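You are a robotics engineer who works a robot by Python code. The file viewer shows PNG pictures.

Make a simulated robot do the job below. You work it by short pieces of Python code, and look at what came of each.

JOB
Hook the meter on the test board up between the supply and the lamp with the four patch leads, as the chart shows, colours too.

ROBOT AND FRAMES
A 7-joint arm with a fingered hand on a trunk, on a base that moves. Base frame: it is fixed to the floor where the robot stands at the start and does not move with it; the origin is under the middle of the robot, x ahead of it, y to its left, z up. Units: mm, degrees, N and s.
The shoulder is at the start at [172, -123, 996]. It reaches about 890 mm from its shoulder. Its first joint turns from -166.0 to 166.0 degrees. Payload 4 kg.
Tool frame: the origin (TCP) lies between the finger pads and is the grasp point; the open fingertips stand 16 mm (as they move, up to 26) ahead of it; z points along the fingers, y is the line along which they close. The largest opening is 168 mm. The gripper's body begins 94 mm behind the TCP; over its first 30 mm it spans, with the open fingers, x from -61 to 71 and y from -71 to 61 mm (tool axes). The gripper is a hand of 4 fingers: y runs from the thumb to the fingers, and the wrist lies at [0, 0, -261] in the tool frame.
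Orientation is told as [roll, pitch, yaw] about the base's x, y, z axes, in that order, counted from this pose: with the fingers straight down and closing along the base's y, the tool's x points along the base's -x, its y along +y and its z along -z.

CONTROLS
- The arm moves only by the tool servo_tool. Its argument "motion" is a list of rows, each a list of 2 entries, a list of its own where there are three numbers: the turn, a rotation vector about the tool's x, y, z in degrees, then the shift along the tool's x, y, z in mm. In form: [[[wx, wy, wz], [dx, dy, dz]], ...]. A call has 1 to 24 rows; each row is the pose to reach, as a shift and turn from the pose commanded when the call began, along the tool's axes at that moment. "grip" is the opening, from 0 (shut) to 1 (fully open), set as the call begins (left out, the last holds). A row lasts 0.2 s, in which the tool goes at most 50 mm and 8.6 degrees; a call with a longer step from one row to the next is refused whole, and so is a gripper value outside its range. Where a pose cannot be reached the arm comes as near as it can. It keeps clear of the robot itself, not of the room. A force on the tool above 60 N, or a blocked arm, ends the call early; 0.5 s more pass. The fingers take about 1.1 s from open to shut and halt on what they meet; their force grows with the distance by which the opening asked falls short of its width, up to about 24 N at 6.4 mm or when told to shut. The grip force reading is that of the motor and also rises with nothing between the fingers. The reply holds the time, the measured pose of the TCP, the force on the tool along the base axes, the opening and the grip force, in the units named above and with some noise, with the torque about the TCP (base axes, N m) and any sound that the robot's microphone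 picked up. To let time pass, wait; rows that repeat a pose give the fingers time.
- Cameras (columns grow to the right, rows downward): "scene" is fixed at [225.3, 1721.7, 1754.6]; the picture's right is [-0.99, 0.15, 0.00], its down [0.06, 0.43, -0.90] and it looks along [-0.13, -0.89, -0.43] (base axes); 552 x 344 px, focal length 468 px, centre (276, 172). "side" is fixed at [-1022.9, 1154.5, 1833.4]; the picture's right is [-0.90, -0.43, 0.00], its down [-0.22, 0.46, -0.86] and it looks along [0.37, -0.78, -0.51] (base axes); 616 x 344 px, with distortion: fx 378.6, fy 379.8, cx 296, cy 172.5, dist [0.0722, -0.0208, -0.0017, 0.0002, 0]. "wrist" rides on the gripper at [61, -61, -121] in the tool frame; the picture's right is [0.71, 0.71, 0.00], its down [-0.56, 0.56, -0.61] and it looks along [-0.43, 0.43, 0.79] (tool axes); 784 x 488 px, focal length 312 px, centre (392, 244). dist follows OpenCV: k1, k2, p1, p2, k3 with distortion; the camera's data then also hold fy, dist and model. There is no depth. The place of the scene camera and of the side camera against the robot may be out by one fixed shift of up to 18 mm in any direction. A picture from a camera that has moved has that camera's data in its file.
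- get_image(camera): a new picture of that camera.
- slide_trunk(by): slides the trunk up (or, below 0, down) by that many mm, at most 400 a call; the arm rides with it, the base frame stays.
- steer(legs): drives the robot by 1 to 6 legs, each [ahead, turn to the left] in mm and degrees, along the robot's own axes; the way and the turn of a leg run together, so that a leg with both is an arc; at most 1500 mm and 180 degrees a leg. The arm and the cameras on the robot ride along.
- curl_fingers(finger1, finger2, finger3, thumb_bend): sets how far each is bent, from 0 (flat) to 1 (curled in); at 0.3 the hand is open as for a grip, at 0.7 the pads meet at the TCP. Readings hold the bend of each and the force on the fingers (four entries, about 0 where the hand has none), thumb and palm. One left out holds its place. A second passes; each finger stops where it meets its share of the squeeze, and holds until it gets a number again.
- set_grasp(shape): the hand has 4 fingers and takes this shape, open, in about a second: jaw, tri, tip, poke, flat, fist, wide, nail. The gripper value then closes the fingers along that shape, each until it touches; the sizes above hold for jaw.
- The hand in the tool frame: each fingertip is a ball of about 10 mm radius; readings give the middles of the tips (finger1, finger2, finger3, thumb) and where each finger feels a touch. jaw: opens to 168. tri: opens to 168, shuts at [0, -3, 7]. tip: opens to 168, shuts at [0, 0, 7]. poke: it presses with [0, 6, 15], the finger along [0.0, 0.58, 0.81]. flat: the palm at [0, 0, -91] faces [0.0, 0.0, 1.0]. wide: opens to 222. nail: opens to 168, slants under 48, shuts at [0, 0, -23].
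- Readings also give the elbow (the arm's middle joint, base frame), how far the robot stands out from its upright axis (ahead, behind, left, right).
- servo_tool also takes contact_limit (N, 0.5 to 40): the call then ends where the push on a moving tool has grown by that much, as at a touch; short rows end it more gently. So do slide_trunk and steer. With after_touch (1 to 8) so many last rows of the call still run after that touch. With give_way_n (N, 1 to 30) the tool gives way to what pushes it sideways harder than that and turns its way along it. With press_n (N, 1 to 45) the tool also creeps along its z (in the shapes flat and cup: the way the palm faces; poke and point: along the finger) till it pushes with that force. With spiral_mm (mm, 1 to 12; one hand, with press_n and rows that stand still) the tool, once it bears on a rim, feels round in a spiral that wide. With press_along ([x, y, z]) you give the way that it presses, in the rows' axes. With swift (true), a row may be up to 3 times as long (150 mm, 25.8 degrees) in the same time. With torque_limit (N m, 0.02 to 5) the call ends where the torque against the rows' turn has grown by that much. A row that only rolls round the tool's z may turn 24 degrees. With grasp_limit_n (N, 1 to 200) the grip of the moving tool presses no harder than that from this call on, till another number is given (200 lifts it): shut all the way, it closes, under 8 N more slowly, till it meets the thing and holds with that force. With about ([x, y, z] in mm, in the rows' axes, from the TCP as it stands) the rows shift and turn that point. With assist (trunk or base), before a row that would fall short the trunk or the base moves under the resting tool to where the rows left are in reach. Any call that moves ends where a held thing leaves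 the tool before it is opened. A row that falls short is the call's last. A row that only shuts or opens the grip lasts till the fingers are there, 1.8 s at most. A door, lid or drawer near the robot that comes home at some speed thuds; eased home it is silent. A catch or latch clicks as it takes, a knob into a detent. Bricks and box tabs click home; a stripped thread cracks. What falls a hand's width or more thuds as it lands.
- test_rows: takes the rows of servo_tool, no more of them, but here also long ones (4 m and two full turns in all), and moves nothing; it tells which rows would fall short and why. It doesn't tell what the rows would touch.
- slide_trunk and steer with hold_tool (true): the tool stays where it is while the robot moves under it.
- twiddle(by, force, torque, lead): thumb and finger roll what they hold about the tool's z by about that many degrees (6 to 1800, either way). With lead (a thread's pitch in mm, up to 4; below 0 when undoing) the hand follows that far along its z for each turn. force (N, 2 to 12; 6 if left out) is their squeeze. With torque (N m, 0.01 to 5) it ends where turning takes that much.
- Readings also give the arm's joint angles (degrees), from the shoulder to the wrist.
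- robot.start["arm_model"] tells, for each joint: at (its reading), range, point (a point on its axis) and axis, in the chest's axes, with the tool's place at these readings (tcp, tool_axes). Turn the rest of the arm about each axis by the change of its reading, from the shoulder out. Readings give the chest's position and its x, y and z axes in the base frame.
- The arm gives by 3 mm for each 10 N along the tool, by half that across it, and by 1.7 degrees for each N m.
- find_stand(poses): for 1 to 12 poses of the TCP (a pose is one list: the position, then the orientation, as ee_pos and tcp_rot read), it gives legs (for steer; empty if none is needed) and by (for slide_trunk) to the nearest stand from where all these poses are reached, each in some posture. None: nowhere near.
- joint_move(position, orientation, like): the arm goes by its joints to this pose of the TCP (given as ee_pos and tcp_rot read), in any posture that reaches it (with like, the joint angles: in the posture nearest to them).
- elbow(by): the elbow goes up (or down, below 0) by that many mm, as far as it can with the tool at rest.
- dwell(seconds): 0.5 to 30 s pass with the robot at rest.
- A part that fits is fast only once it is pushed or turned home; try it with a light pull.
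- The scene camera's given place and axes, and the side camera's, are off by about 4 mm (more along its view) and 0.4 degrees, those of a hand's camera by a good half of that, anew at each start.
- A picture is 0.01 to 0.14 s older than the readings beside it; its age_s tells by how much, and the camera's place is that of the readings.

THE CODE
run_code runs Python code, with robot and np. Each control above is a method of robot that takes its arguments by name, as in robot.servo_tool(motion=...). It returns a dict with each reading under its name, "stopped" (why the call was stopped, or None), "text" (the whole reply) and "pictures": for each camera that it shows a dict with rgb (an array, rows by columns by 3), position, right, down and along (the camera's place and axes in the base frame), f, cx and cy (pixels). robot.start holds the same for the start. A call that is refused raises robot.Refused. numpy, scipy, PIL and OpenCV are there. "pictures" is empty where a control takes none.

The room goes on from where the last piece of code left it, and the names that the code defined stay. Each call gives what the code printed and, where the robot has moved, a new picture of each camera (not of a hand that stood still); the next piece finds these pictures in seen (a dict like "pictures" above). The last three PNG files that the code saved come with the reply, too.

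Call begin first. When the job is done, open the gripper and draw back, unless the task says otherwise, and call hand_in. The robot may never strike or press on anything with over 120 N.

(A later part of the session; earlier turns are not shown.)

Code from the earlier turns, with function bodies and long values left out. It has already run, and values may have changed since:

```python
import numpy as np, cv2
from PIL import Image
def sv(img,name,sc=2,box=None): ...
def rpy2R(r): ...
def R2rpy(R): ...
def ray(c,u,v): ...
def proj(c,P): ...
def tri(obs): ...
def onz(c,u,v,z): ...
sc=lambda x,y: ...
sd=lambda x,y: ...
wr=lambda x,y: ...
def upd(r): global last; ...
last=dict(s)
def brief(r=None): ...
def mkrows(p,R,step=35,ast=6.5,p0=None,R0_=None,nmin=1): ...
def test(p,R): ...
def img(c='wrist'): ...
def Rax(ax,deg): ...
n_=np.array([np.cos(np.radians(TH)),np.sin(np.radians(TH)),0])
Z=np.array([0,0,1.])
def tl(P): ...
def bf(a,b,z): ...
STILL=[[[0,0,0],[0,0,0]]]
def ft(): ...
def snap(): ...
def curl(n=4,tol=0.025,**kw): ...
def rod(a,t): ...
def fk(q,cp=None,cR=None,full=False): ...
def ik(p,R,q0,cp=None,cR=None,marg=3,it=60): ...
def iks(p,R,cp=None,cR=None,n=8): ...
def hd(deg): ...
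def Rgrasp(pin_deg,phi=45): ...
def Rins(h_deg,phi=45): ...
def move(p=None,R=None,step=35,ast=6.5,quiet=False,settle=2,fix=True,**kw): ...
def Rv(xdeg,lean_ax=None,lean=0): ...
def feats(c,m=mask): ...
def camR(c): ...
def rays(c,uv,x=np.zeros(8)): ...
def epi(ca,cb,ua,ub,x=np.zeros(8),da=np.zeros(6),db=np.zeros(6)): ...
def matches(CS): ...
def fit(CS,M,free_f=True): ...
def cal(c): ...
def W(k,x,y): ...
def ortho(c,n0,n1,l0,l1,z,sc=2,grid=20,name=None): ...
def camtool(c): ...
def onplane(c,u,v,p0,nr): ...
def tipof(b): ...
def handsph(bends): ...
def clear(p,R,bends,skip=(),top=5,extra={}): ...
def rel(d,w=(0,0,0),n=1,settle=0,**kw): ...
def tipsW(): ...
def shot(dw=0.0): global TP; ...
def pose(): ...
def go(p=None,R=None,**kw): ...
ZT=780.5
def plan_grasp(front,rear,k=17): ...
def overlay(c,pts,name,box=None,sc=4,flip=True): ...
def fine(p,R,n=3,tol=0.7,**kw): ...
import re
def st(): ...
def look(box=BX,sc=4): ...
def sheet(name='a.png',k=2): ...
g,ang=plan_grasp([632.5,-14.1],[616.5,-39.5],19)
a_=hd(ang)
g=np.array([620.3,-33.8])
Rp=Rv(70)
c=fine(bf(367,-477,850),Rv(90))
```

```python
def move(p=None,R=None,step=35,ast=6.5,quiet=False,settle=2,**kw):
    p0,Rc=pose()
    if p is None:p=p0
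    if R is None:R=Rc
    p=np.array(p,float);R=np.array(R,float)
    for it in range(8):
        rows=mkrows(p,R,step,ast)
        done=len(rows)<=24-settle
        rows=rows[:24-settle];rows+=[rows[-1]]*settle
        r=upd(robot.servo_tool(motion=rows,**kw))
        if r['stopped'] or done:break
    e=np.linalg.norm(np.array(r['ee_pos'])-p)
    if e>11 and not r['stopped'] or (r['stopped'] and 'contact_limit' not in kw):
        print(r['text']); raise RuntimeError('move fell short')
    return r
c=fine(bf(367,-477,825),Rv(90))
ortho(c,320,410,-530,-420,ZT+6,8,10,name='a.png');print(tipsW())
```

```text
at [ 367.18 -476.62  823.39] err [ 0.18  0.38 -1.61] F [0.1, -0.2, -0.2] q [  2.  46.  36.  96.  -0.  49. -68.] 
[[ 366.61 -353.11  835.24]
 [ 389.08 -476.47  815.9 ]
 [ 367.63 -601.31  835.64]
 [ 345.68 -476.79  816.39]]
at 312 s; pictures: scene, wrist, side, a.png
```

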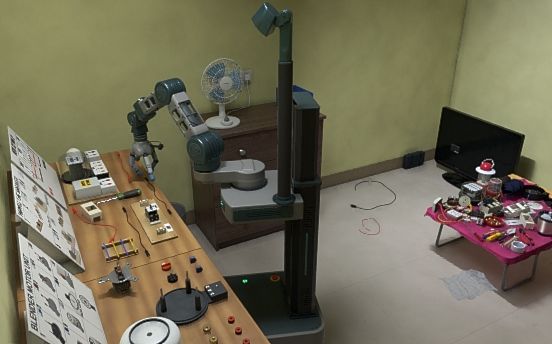

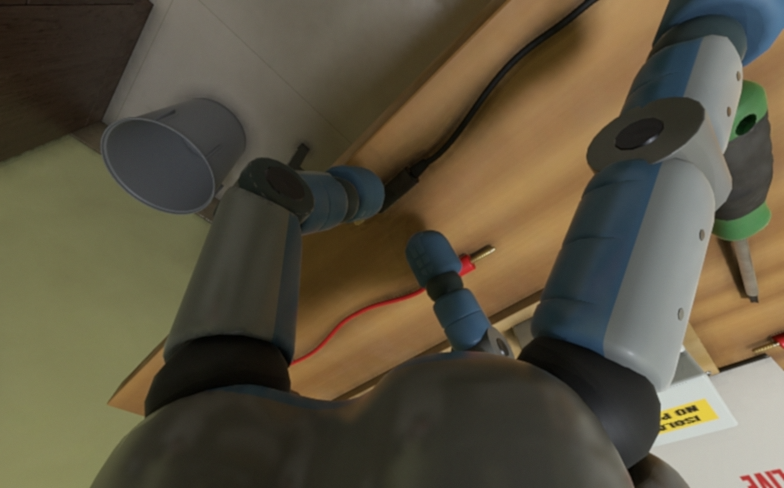

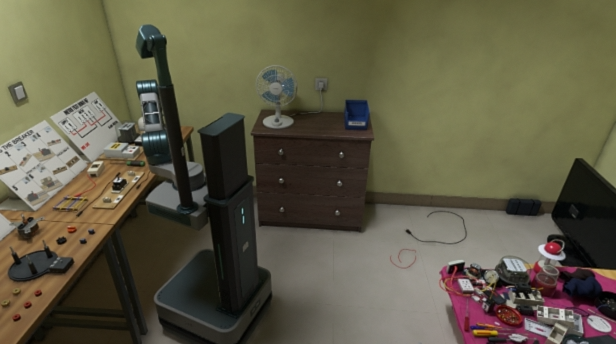

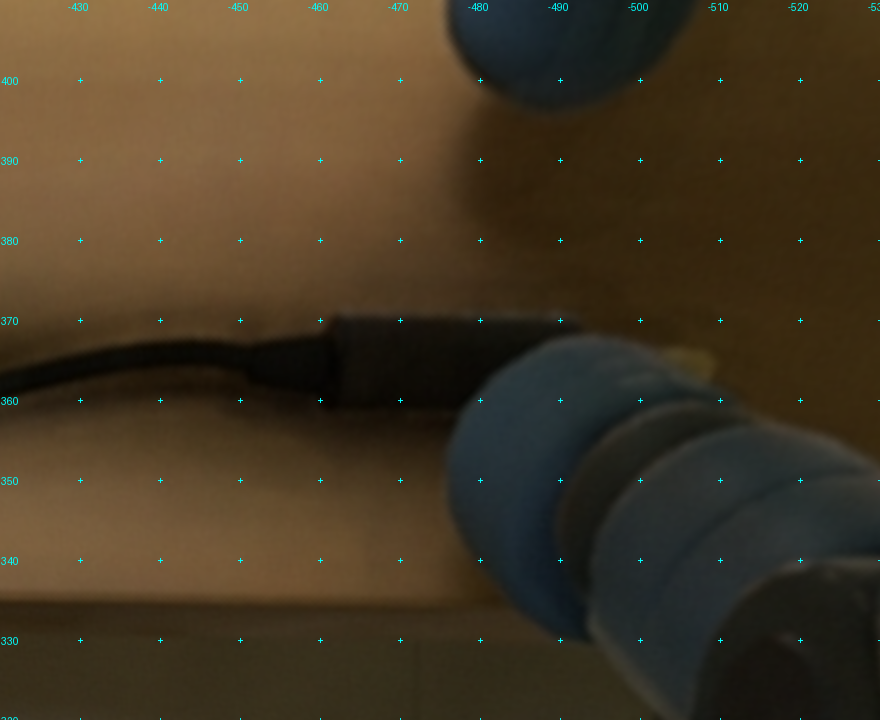

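```python
Rp=Rv(90)
c=fine(bf(364.8,-476.5,812),Rp)
ims=[]
r=rel(-22*Z,n=22,contact_limit=2.5);c=shot(0.5);print(tipsW()[[1,3]]);c=look()
r=upd(robot.servo_tool(motion=STILL*3,grip=4/168));brief();c=look();print(tipsW()[[1,3],2],last['fingertips'][0])
upd(robot.dwell(seconds=1));brief();c=look();print(tipsW()[[1,3],2])
r=rel(2*Z,n=1,settle=2);brief();c=look();print(tipsW()[[1,3],2])
r=rel(3*Z,n=1,settle=2);brief();c=look();print(tipsW()[[1,3],2])
r=rel(10*Z,n=3,settle=2);brief();c=look();print(tipsW()[[1,3],2])
ims=[np.clip((i/255.)**0.6*255,0,255).astype(np.uint8) for i in ims]
sheet(k=3)
```

```text
at [ 364.54 -476.31  812.16] err [-0.26  0.19  0.16] F [-0.3, -0.1, 0.4] q [  2.  46.  37.  96.  -0.  47. -68.] 
[[ 386.48 -475.73  791.17]
 [ 344.57 -475.39  790.61]]
tips [-0.2, 20.4, 6.2] [-0.1, -21.5, 7.0] ff [0.1, 1.2, 0.1, 0.0, 0.1, 0.1] gf 0.0 F [0.09, -0.34, 0.3] touch [-, [-2.1, 21.9, 17.1], -, -]
t 320.4 p [510.3, -312.1, 800.8] rot [-0.1, 0.0, -69.2] F [0.3, -0.3, 6.5] T [0.0, -0.01, -0.03] gap 8.4 gf 4.8 stop None
tips [0.0, 7.1, 3.0] [-0.2, -8.1, 4.2] ff [0.1, 2.5, 0.0, 0.0, 4.1, 0.0] gf 4.8 F [0.02, 0.17, 2.87] touch [-, [0.1, 1.9, 9.5], -, [0.3, -2.6, 8.8]]
[796.08 794.91] [114.6, 0.5, -6.3]
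t 321.4 p [510.0, -312.2, 801.0] rot [-0.1, 0.0, -69.2] F [-1.5, 1.1, 6.5] T [-0.02, 0.04, 0.01] gap 7.4 gf 4.9 stop None
tips [0.9, 7.5, 4.1] [-0.2, -8.1, 4.2] ff [0.0, 3.2, 0.1, 0.1, 4.1, 0.0] gf 4.9 F [-0.09, 0.0, 6.27] touch [-, [0.0, 2.3, 9.3], -, [0.2, -3.3, 9.2]]
[795.16 795.09]
t 322.5 p [511.2, -311.0, 802.2] rot [-0.1, 0.0, -69.2] F [0.5, -1.2, 2.7] T [0.01, -0.01, 0.02] gap 6.5 gf 4.7 stop None
tips [0.3, 6.5, 3.8] [-0.2, -8.1, 4.2] ff [0.0, 2.0, 0.0, 0.0, 2.6, 0.0] gf 4.7 F [-0.39, -0.81, 3.56] touch [-, [-0.4, 2.0, 10.1], -, [-0.3, -3.0, 10.4]]
[796.95 796.57]
t 323.2 p [511.6, -311.4, 802.8] rot [-0.2, 0.1, -69.2] F [-0.3, -0.5, 1.4] T [0.02, -0.02, 0.02] gap 6.3 gf 5.0 stop None
tips [0.3, 6.5, 3.8] [-0.2, -8.1, 4.2] ff [0.1, 0.6, 0.0, 0.0, 0.7, 0.0] gf 5.0 F [-0.09, 0.27, 0.88] touch [-, [0.0, 1.9, 10.2], -, [0.7, -3.3, 11.2]]
[798.31 797.97]
t 324.2 p [510.3, -311.8, 806.9] rot [-0.2, 0.1, -69.2] F [-0.4, -0.4, 0.2] T [0.0, -0.02, -0.02] gap 5.4 gf 9.5 stop stopped in row 3: the held thing left the tool; the commanded pose is now the measured one
tips [-0.7, 5.8, 3.3] [-0.2, -8.1, 4.2] ff [0.1, 0.0, 0.0, 0.0, 0.1, 0.0] gf 9.5 F [-0.4, -0.4, 0.2] touch 
[804.21 803.35]
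at 324 s; pictures: scene, wrist, side, a.png
```

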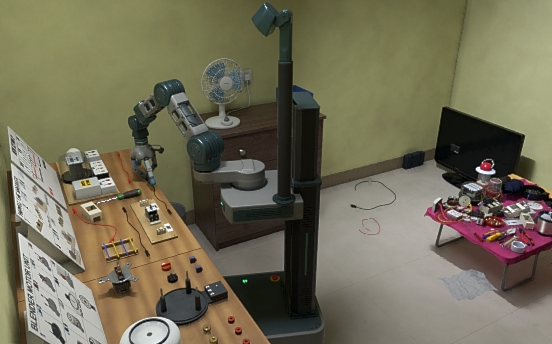

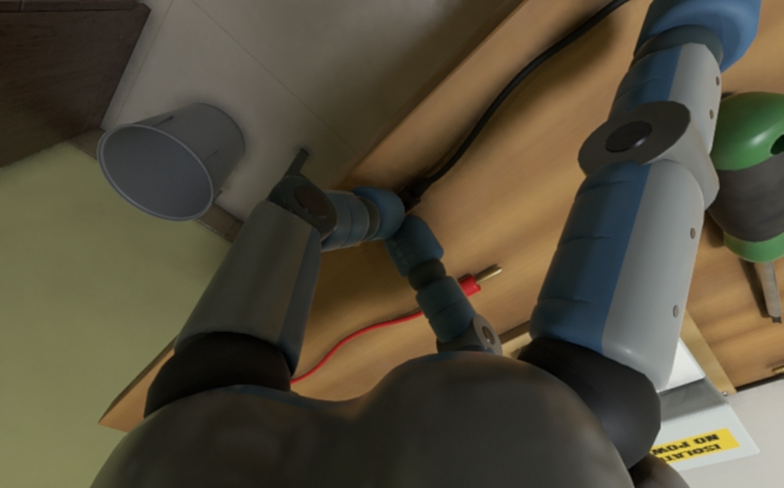

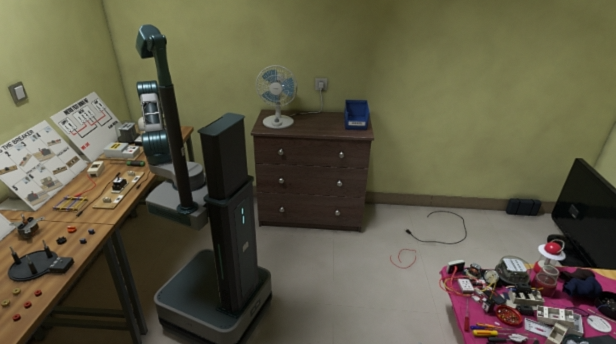

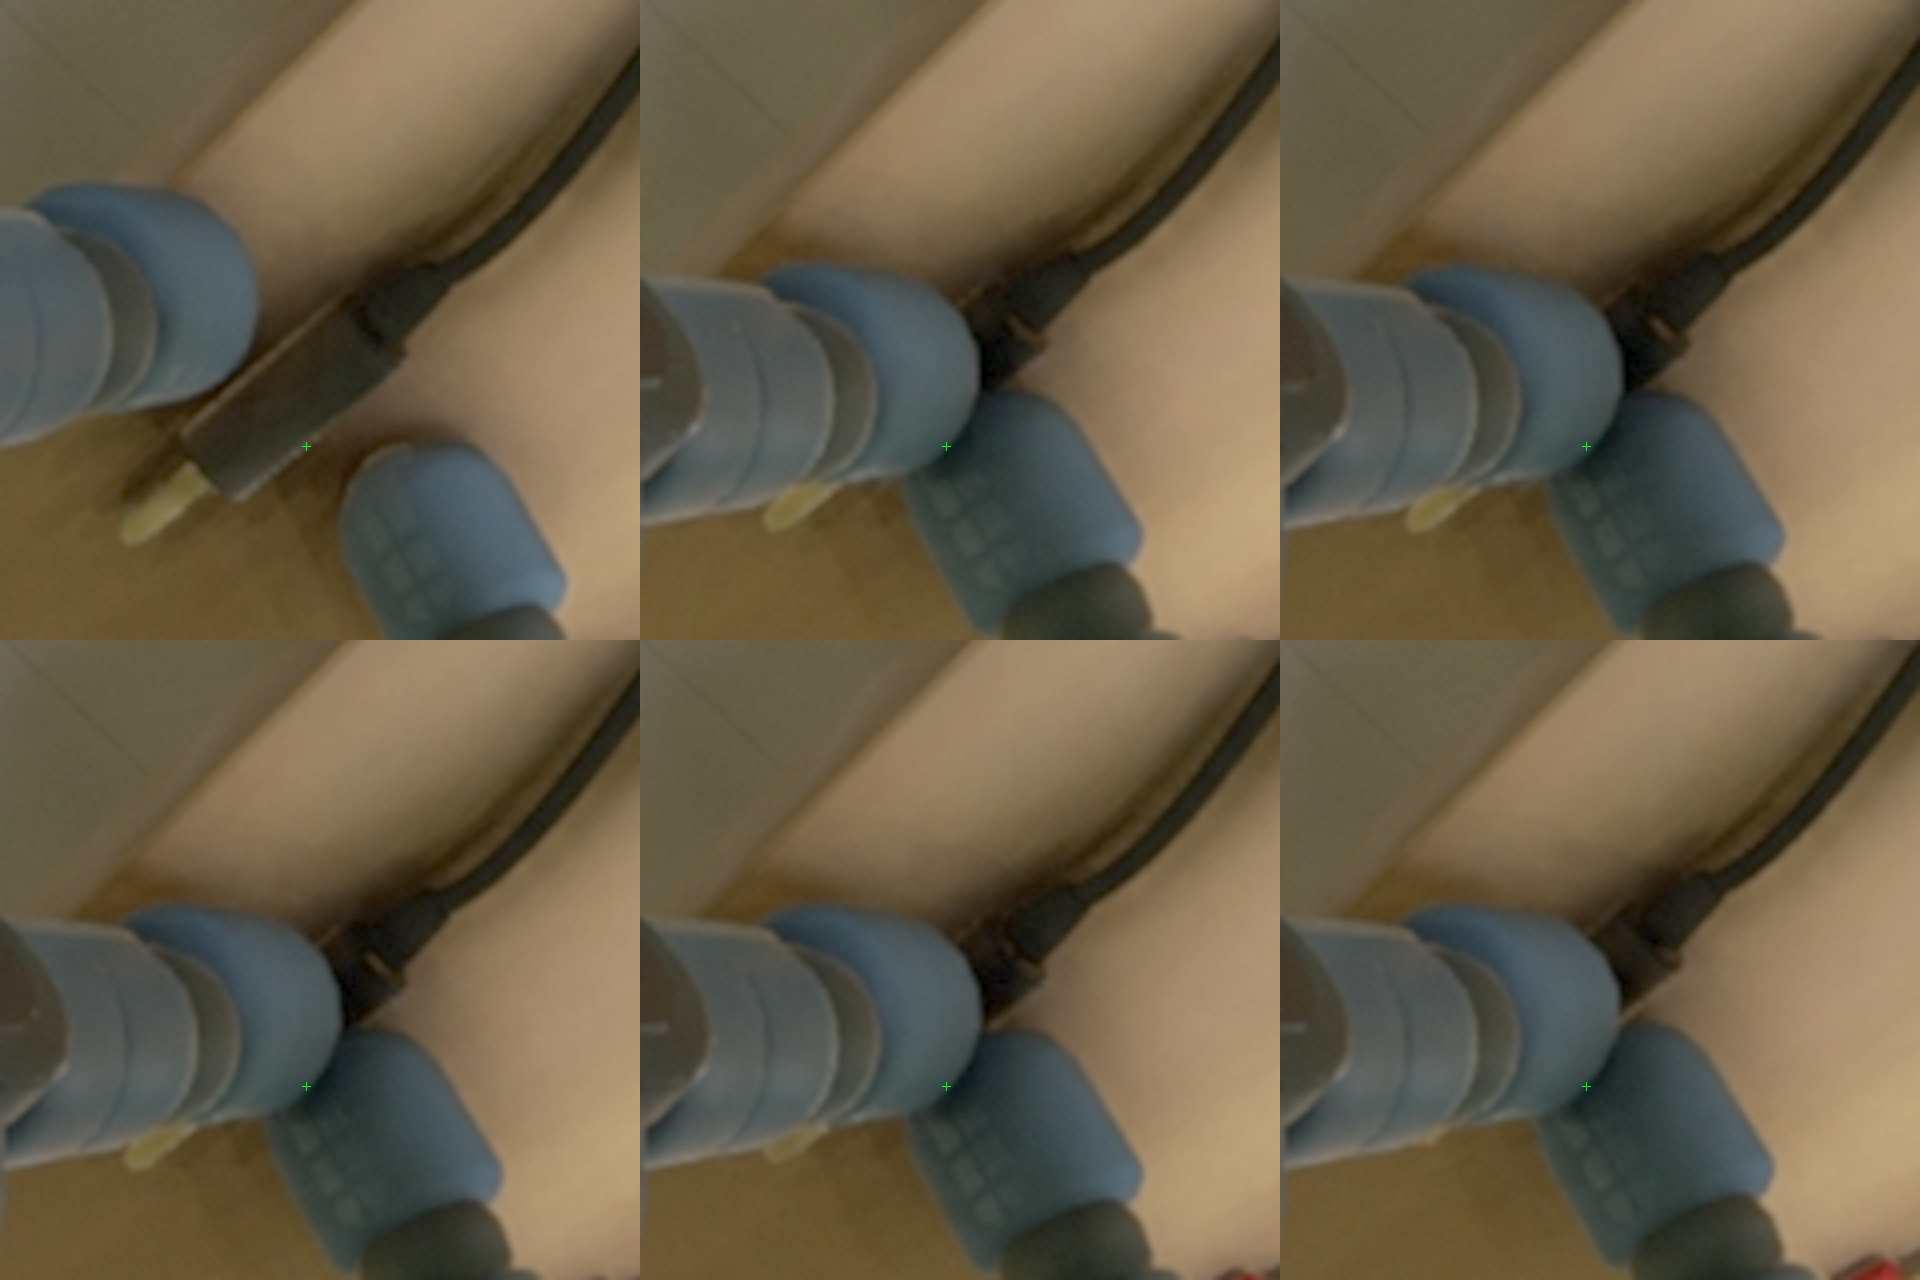

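```python
def Rt(xdeg,t):
    h=hd(xdeg);t=np.radians(t);x=h*np.cos(t)-Z*np.sin(t);z=-Z*np.cos(t)-h*np.sin(t);return np.array([x,np.cross(z,x),z]).T
r=rel(25*Z,n=2,settle=1)
upd(robot.servo_tool(motion=STILL*2,grip=24/168,grasp_limit_n=8));ft()
curl(finger3=0.583,finger2=0.65,thumb_bend=0.65);upd(robot.dwell(seconds=0.5));ft()
Rp=Rt(90,5)
c=fine(bf(364.8,-470.5,815),Rp);print(tipsW())
def bright(o,g=0.6): return np.clip((o/255.)**g*255,0,255).astype(np.uint8)
Image.fromarray(bright(ortho(c,320,410,-530,-420,ZT+5.5,8,10))).save('a.png')
```

```text
tip gap 23.7 bend [0.05, 0.64, 0.05, 0.64] tips [[123.7, 0.1, -12.2], [0.0, 21.5, 7.1], [-123.7, -0.1, -12.1], [-0.3, -21.7, 7.2]] gf 0.0 [0.0, 0.1, 0.0, 0.0, 0.0, 0.0]
fingers gap 111.7 bend [0.05, 0.65, 0.42, 0.65] tips [[123.7, 0.1, -12.2], [0.4, 19.7, 7.2], [-66.5, 0.2, 15.2], [-0.1, -20.1, 6.9]] gf 0.0 [0.0, 0.0, 0.0, 0.0, 0.0, 0.0]
fingers gap 111.7 bend [0.05, 0.65, 0.43, 0.65] tips [[123.7, 0.1, -12.2], [0.4, 19.7, 7.2], [-62.3, -0.4, 14.7], [-0.1, -20.1, 6.9]] gf 0.2 [0.0, 0.0, 0.0, 0.0, 0.0, 0.1]
at [ 364.72 -472.05  815.25] err [-0.08 -1.55  0.25] F [-0.4, 0.0, -0.4] q [ -1.  47.  33. 102.   3.  40. -69.] 
[[ 364.95 -347.75  815.96]
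 [ 384.41 -472.34  808.04]
 [ 364.55 -530.93  806.26]
 [ 344.61 -472.77  808.4 ]]
at 333 s; pictures: scene, wrist, side, a.png
```

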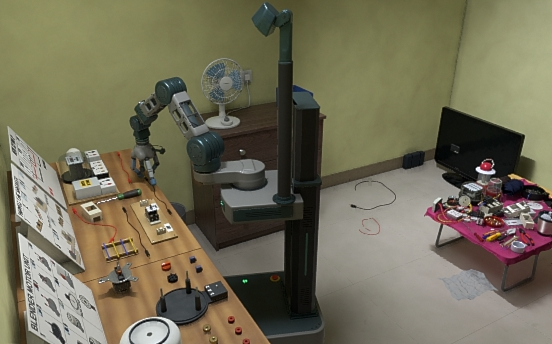

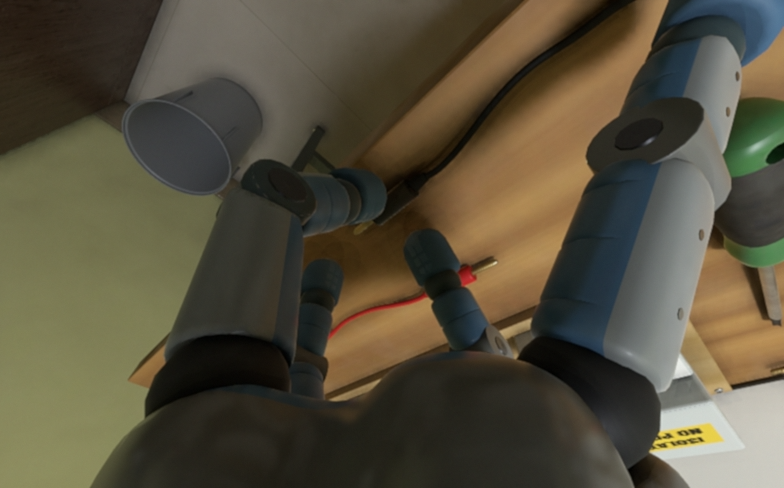

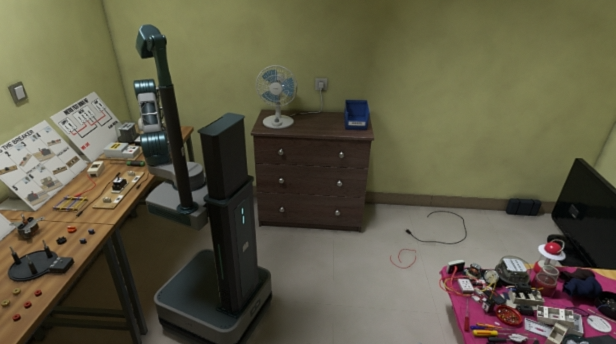

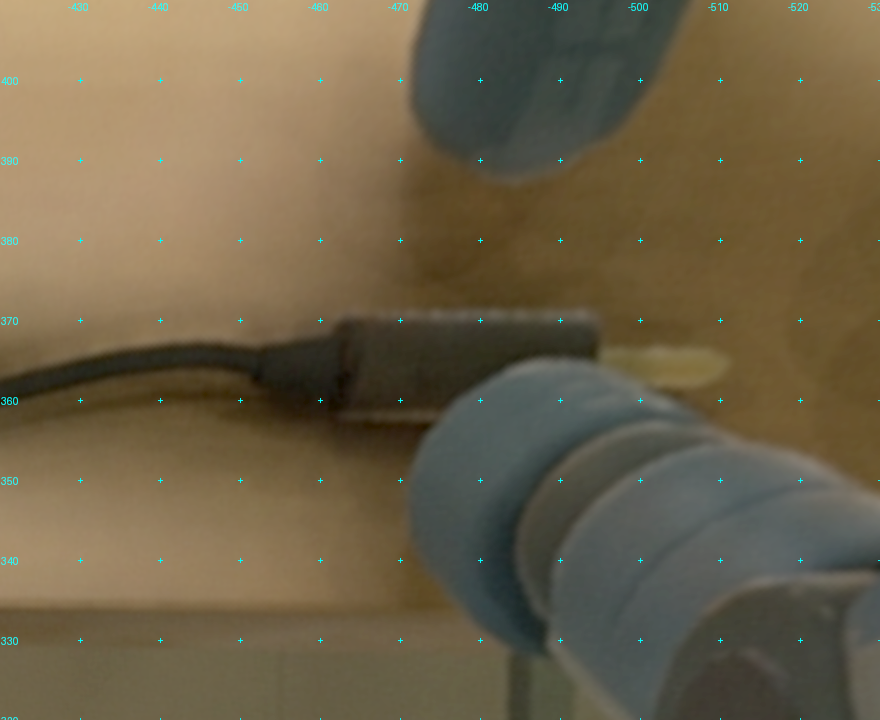

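```python
for i in range(3):
    upd(robot.dwell(seconds=1));ft()
upd(robot.servo_tool(motion=STILL,grasp_limit_n=200))
upd(robot.curl_fingers(finger3=0.583));upd(robot.dwell(seconds=1));ft()
```

```text
fingers gap 111.7 bend [0.05, 0.65, 0.46, 0.65] tips [[123.7, 0.1, -12.2], [0.4, 19.7, 7.2], [-57.8, -0.1, 14.4], [-0.1, -20.1, 6.9]] gf 0.0 [0.0, 0.0, 0.0, 0.0, 0.0, 0.1]
fingers gap 111.7 bend [0.05, 0.65, 0.46, 0.65] tips [[123.7, 0.1, -12.2], [0.4, 19.7, 7.2], [-57.8, -0.1, 14.4], [-0.1, -20.1, 6.9]] gf 0.0 [0.0, 0.0, 0.0, 0.0, 0.1, 0.0]
fingers gap 111.7 bend [0.05, 0.65, 0.46, 0.65] tips [[123.7, 0.1, -12.2], [0.4, 19.7, 7.2], [-57.8, -0.1, 14.4], [-0.1, -20.1, 6.9]] gf 0.1 [0.0, 0.1, 0.0, 0.1, 0.0, 0.0]
fingers gap 111.7 bend [0.05, 0.65, 0.58, 0.65] tips [[123.7, 0.1, -12.2], [0.4, 19.7, 7.2], [-34.9, 0.1, 7.4], [-0.1, -20.1, 6.9]] gf 0.1 [0.1, 0.0, 0.0, 0.0, 0.1, 0.0]
at 339 s; pictures: scene, wrist, side
```

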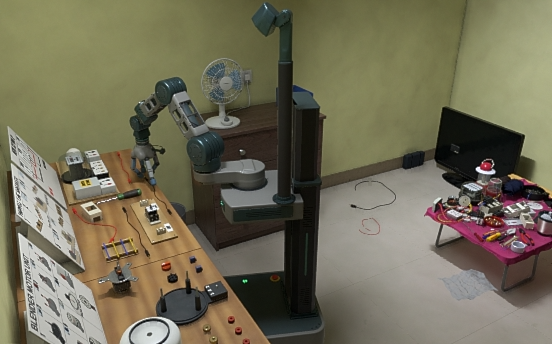

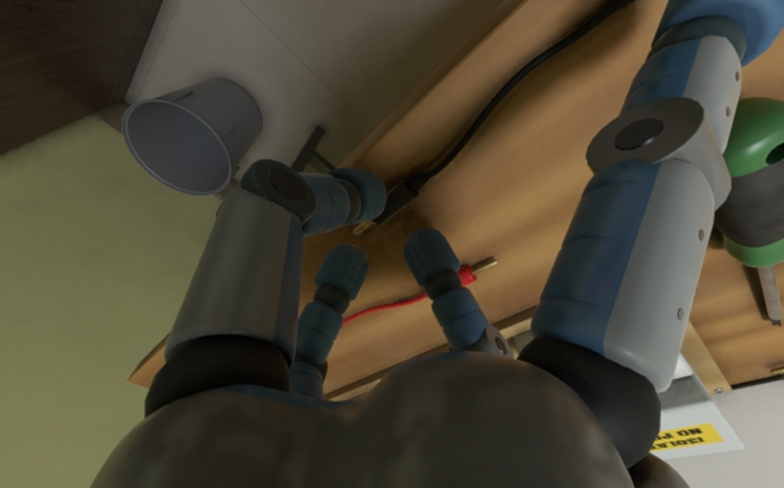

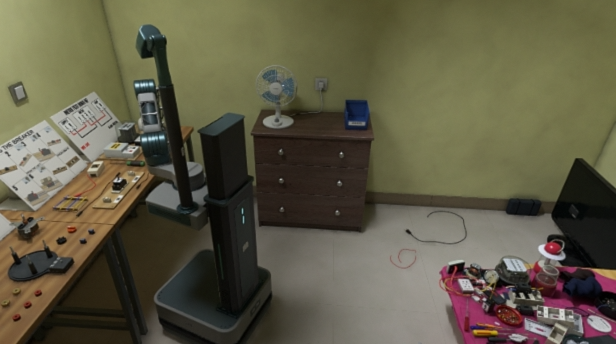

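```python
BX=(310,130,470,290)
def st():
    t=re.search(r'touch: (.*)',last['text']);print('  tips',last['fingertips'],'ff',last['finger forces'][:5],'gf',last['gripper_force'],'F',last['wrist_force'],last.get('mean force'),'\n  touch',t.group(1) if t else '')
def look(box=None,sc=4,g=0.6):
    c=shot();st();ims.append(bright(overlay(c,[c['tp']],None,box or BX,sc),g));return c
c=fine(bf(364.5,-470.5,812),Rp);print(tipsW())
ims=[]
r=rel(-18*Z,n=18,contact_limit=2.5);c=shot(0.5);print(tipsW());c=look()
sheet(k=1)
```

```text
at [ 362.84 -472.28  812.15] err [-1.66 -1.78  0.15] F [-0.4, 0.1, -0.9] q [ -1.  47.  34. 102.   2.  40. -69.] 
[[ 363.11 -348.    814.11]
 [ 382.53 -472.51  804.92]
 [ 362.89 -507.68  807.66]
 [ 342.73 -472.93  805.32]]
[[ 362.51 -347.13  799.65]
 [ 382.35 -471.69  791.15]
 [ 361.74 -506.8   794.83]
 [ 341.95 -472.05  791.43]]
  tips [[123.7, 0.1, -12.2], [0.3, 20.0, 6.7], [-35.0, -0.6, 6.0], [-0.1, -20.4, 6.5]] ff [0.0, 0.1, 0.3, 0.0, 0.0] gf 0.4 F [0.5, -0.5, 0.5] [0.29, 0.68, 0.31] 
  touch
at 345 s; pictures: scene, wrist, side, a.png
```

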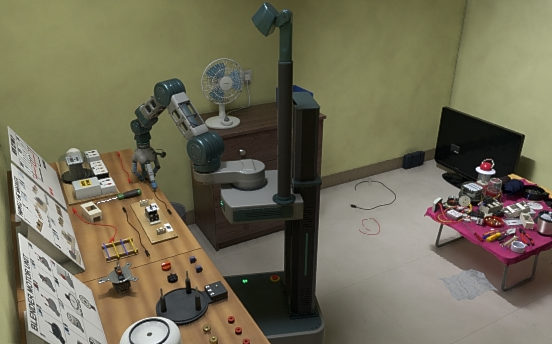

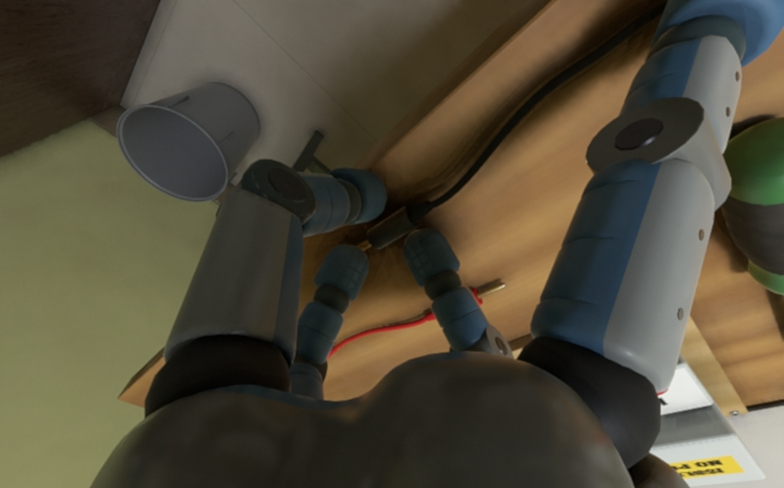

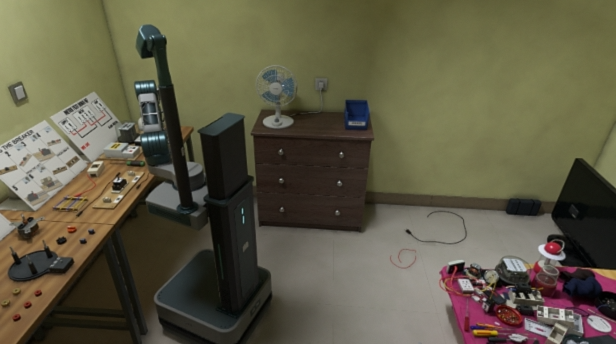

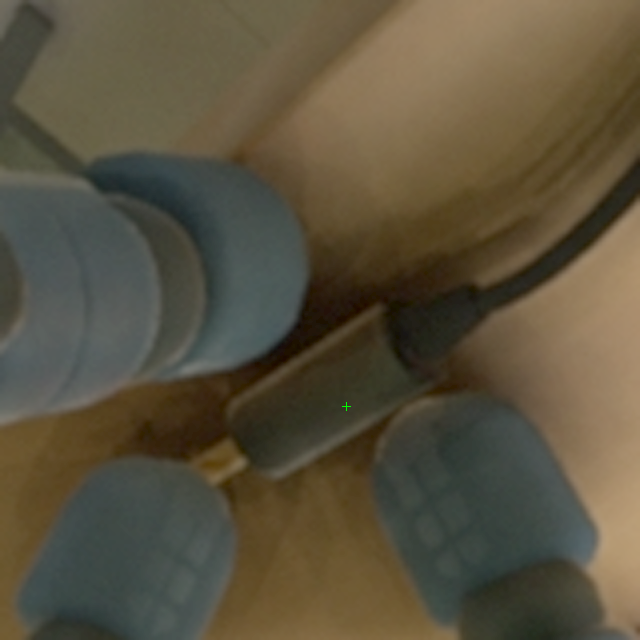

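```python
ims=[]
upd(robot.servo_tool(motion=STILL,grasp_limit_n=12))
upd(robot.curl_fingers(finger2=0.72,thumb_bend=0.72));c=look();print(tipsW()[:,2])
upd(robot.curl_fingers(finger2=0.72,thumb_bend=0.72));c=look();print(tipsW()[:,2])
r=rel(4*Z,n=1,settle=2);brief();c=look();print(tipsW()[:,2])
r=rel(12*Z+10*n_,n=2,settle=2);brief();c=look();print(tipsW()[:,2])
upd(robot.dwell(seconds=3));c=look()
upd(robot.dwell(seconds=6));c=look()
sheet(k=3)
```

```text
tips [[123.7, 0.1, -12.2], [-0.2, 16.7, 9.0], [-35.0, -0.6, 6.0], [0.6, -8.3, 7.0]] ff [0.0, 9.8, 0.6, 0.1, 6.3] gf 8.6 F [0.8, -0.1, 4.7] [-0.87, -0.43, 2.69] 
  touch [-, [1.8, 11.5, 13.8], [-34.4, 3.4, 15.2], [-0.6, -0.9, 8.9]]
[800.41 789.95 795.97 791.91]
  tips [[123.7, 0.1, -12.2], [-0.3, 17.4, 8.4], [-35.0, -0.6, 6.0], [-0.2, -7.1, 4.7]] ff [0.1, 9.4, 0.1, 0.0, 5.4] gf 7.9 F [-1.5, -0.8, 4.2] [-1.38, -0.62, 4.44] 
  touch [-, [2.4, 12.8, 13.4], -, [-0.1, 0.8, 9.5]]
[800.37 790.51 795.87 794.17]
t 349.8 p [506.7, -308.0, 802.0] rot [-0.1, -4.9, -68.6] F [0.0, -1.6, 0.6] T [0.03, 0.01, 0.0] gap 109.9 gf 1.4 stop None
  tips [[123.7, 0.1, -12.2], [0.1, 11.2, 6.5], [-35.0, -0.6, 6.0], [-0.1, -5.1, 4.4]] ff [0.0, 1.0, 0.1, 0.1, 1.0] gf 1.4 F [0.0, -1.6, 0.6] [0.16, -0.21, 0.51] 
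  touch [-, [0.2, 5.1, 9.2], -, [0.2, 0.4, 7.3]]
[802.99 794.77 798.26 796.91]
t 350.9 p [510.4, -306.1, 807.0] rot [0.0, -4.9, -68.6] F [0.1, 0.8, 3.7] T [-0.03, 0.02, 0.01] gap 110.0 gf 2.6 stop stopped in row 3: the held thing left the tool; the commanded pose is now the measured one
  tips [[123.7, 0.1, -12.2], [-0.3, 7.1, 4.4], [-35.0, -0.6, 6.0], [-0.7, -6.0, 5.3]] ff [0.0, 0.0, 0.1, 0.1, 5.9] gf 2.6 F [0.1, 0.8, 3.7] None 
  touch [-, -, -, [4.2, -3.4, 12.4]]
[809.8  803.77 805.13 802.92]
  tips [[123.7, 0.1, -12.2], [-0.3, 7.1, 4.4], [-35.0, -0.6, 6.0], [-0.7, -6.0, 5.3]] ff [0.0, 0.0, 0.0, 0.1, 4.4] gf 2.0 F [0.7, -0.6, 3.1] [0.69, -0.01, 2.76] 
  touch [-, -, -, [2.9, -3.8, 11.1]]
  tips [[123.7, 0.1, -12.2], [-0.3, 7.1, 4.4], [-35.0, -0.6, 6.0], [-0.7, -6.0, 5.3]] ff [0.0, 0.0, 0.0, 0.0, 4.4] gf 2.6 F [1.2, 0.0, 2.2] [0.71, -0.07, 2.81] 
  touch [-, -, -, [3.2, -3.9, 10.8]]
at 360 s; pictures: scene, wrist, side, a.png
```

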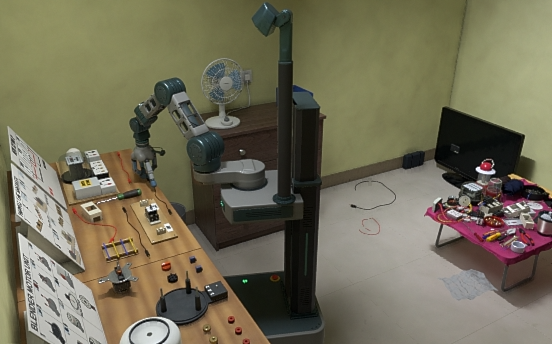

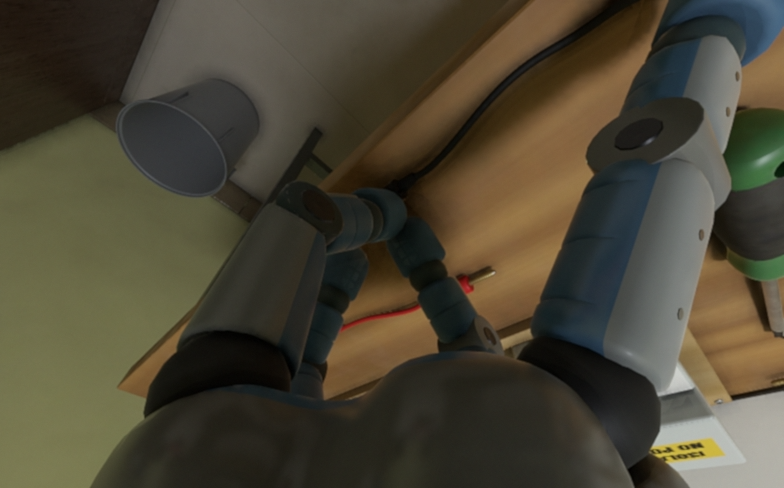

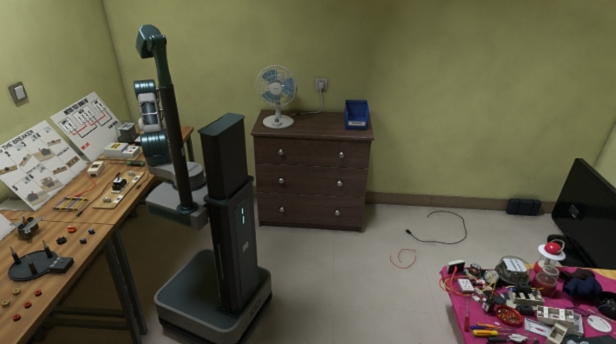

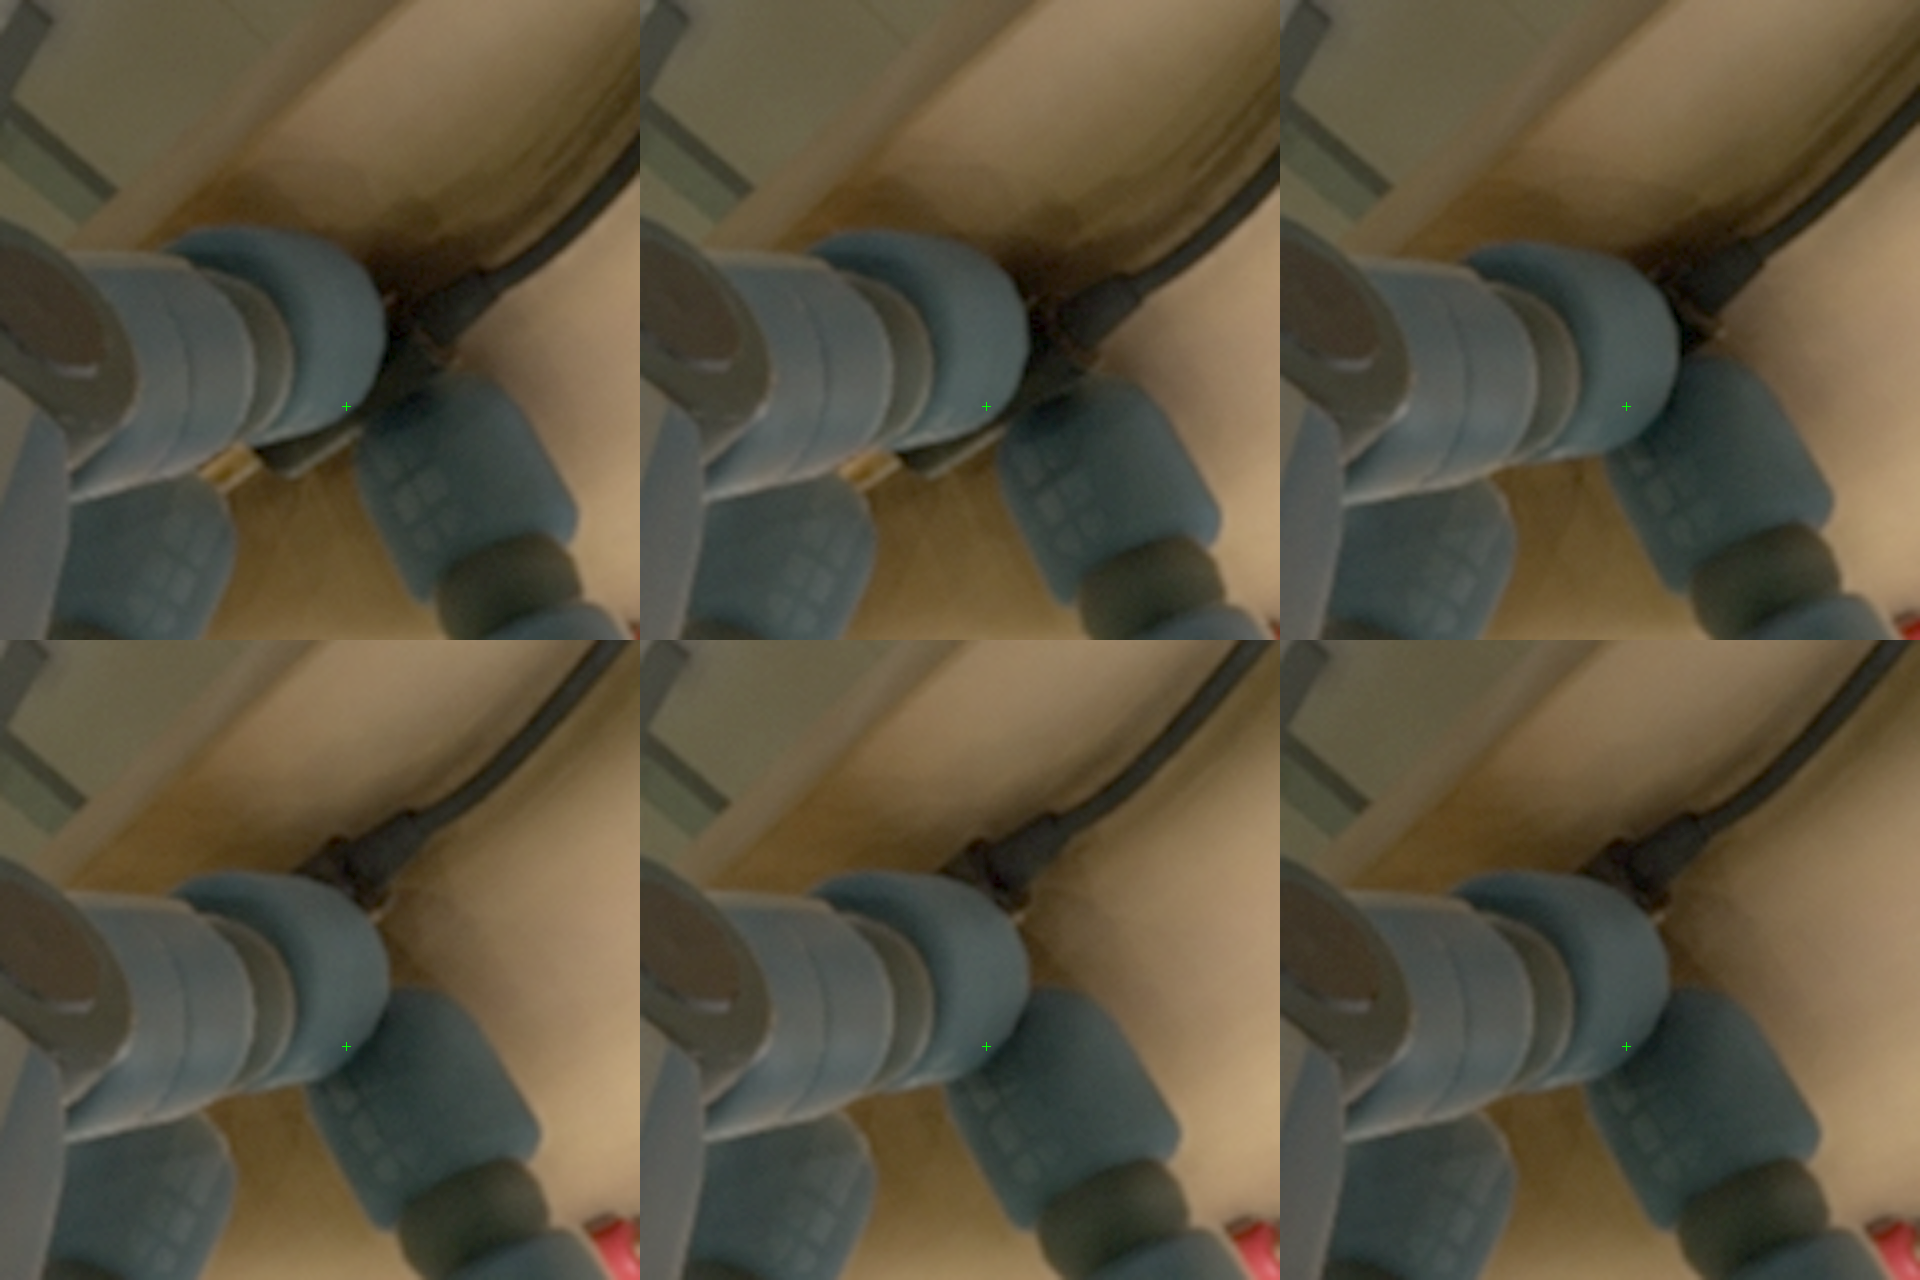

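```python
print(tipsW(),last['text'])
a=bright(ortho(c,330,400,-520,-420,ZT+5.5,8,10))
r=rel(6*Z,n=2,settle=2);brief();c=look()
b=bright(ortho(c,330,400,-520,-420,ZT+5.5,8,10));print(tipsW())
r=rel(8*Z,n=2,settle=2);brief();c=look()
d=bright(ortho(c,330,400,-520,-420,ZT+5.5,8,10));print(tipsW())
ims=[a,b,d];sheet()
```

```text
[[ 365.43 -345.5   808.51]
 [ 373.35 -470.4   802.47]
 [ 365.92 -505.17  803.85]
 [ 360.25 -470.98  801.66]] clock: 359.9
ee_pos: [510.9, -306.4, 807.7]
tcp_rot: [-0.1, -4.9, -68.6]
wrist_force: [1.2, 0.0, 2.2]
mean force: [0.71, -0.07, 2.81]
ft_torque: [0.0, 0.01, 0.03]
finger_gap: 110.0
gripper_force: 2.6
shape: fingers
bend: [0.05, 0.72, 0.58, 0.72]
finger forces: [0.0, 0.0, 0.0, 0.0, 4.4, 0.0]
fingertips: [[123.7, 0.1, -12.2], [-0.3, 7.1, 4.4], [-35.0, -0.6, 6.0], [-0.7, -6.0, 5.3]]
touch: [-, -, -, [3.2, -3.9, 10.8]]
joint angles: [-1.0, 46.7, 34.1, 102.6, 2.5, 38.8, -68.8]
elbow: [348.0, -124.0, 1251.4]
trunk travel left (down, up): [-538.0, 52.0]
robot x, y, heading: [-0.3, -1.6, 0.1]
stands out: [570.0, 255.0, 267.0, 382.0]
chest position: [0.7, -0.0, 1053.9]
chest axes: [[1.0, 0.0, 0.0001], [0.0, 1.0, -0.0001], [-0.0001, 0.0001, 1.0]]
t 360.8 p [510.5, -306.0, 813.3] rot [-0.1, -4.9, -68.6] F [-0.2, 0.8, -0.6] T [0.01, 0.0, -0.03] gap 110.1 gf 0.1 stop None
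  tips [[123.7, 0.1, -12.2], [-0.3, 7.1, 4.4], [-35.0, -0.6, 6.0], [0.2, -7.9, 4.6]] ff [0.0, 0.0, 0.1, 0.1, 0.1] gf 0.1 F [-0.2, 0.8, -0.6] [0.13, 0.18, 0.06] 
  touch 
[[ 365.73 -345.29  813.58]
 [ 373.39 -470.22  807.68]
 [ 365.88 -504.97  809.08]
 [ 358.39 -469.82  807.47]]
t 361.7 p [510.4, -305.5, 820.5] rot [-0.1, -4.9, -68.6] F [-0.2, -0.7, -0.3] T [0.03, 0.02, 0.04] gap 110.1 gf 0.1 stop None
  tips [[123.7, 0.1, -12.2], [-0.3, 7.1, 4.4], [-35.0, -0.6, 6.0], [0.2, -7.9, 4.6]] ff [0.1, 0.0, 0.1, 0.0, 0.0] gf 0.1 F [-0.2, -0.7, -0.3] [-0.15, -0.16, 0.5] 
  touch 
[[ 366.01 -344.77  822.34]
 [ 373.74 -469.69  816.42]
 [ 366.26 -504.44  817.83]
 [ 358.74 -469.3   816.22]]
at 362 s; pictures: scene, wrist, side, a.png
```

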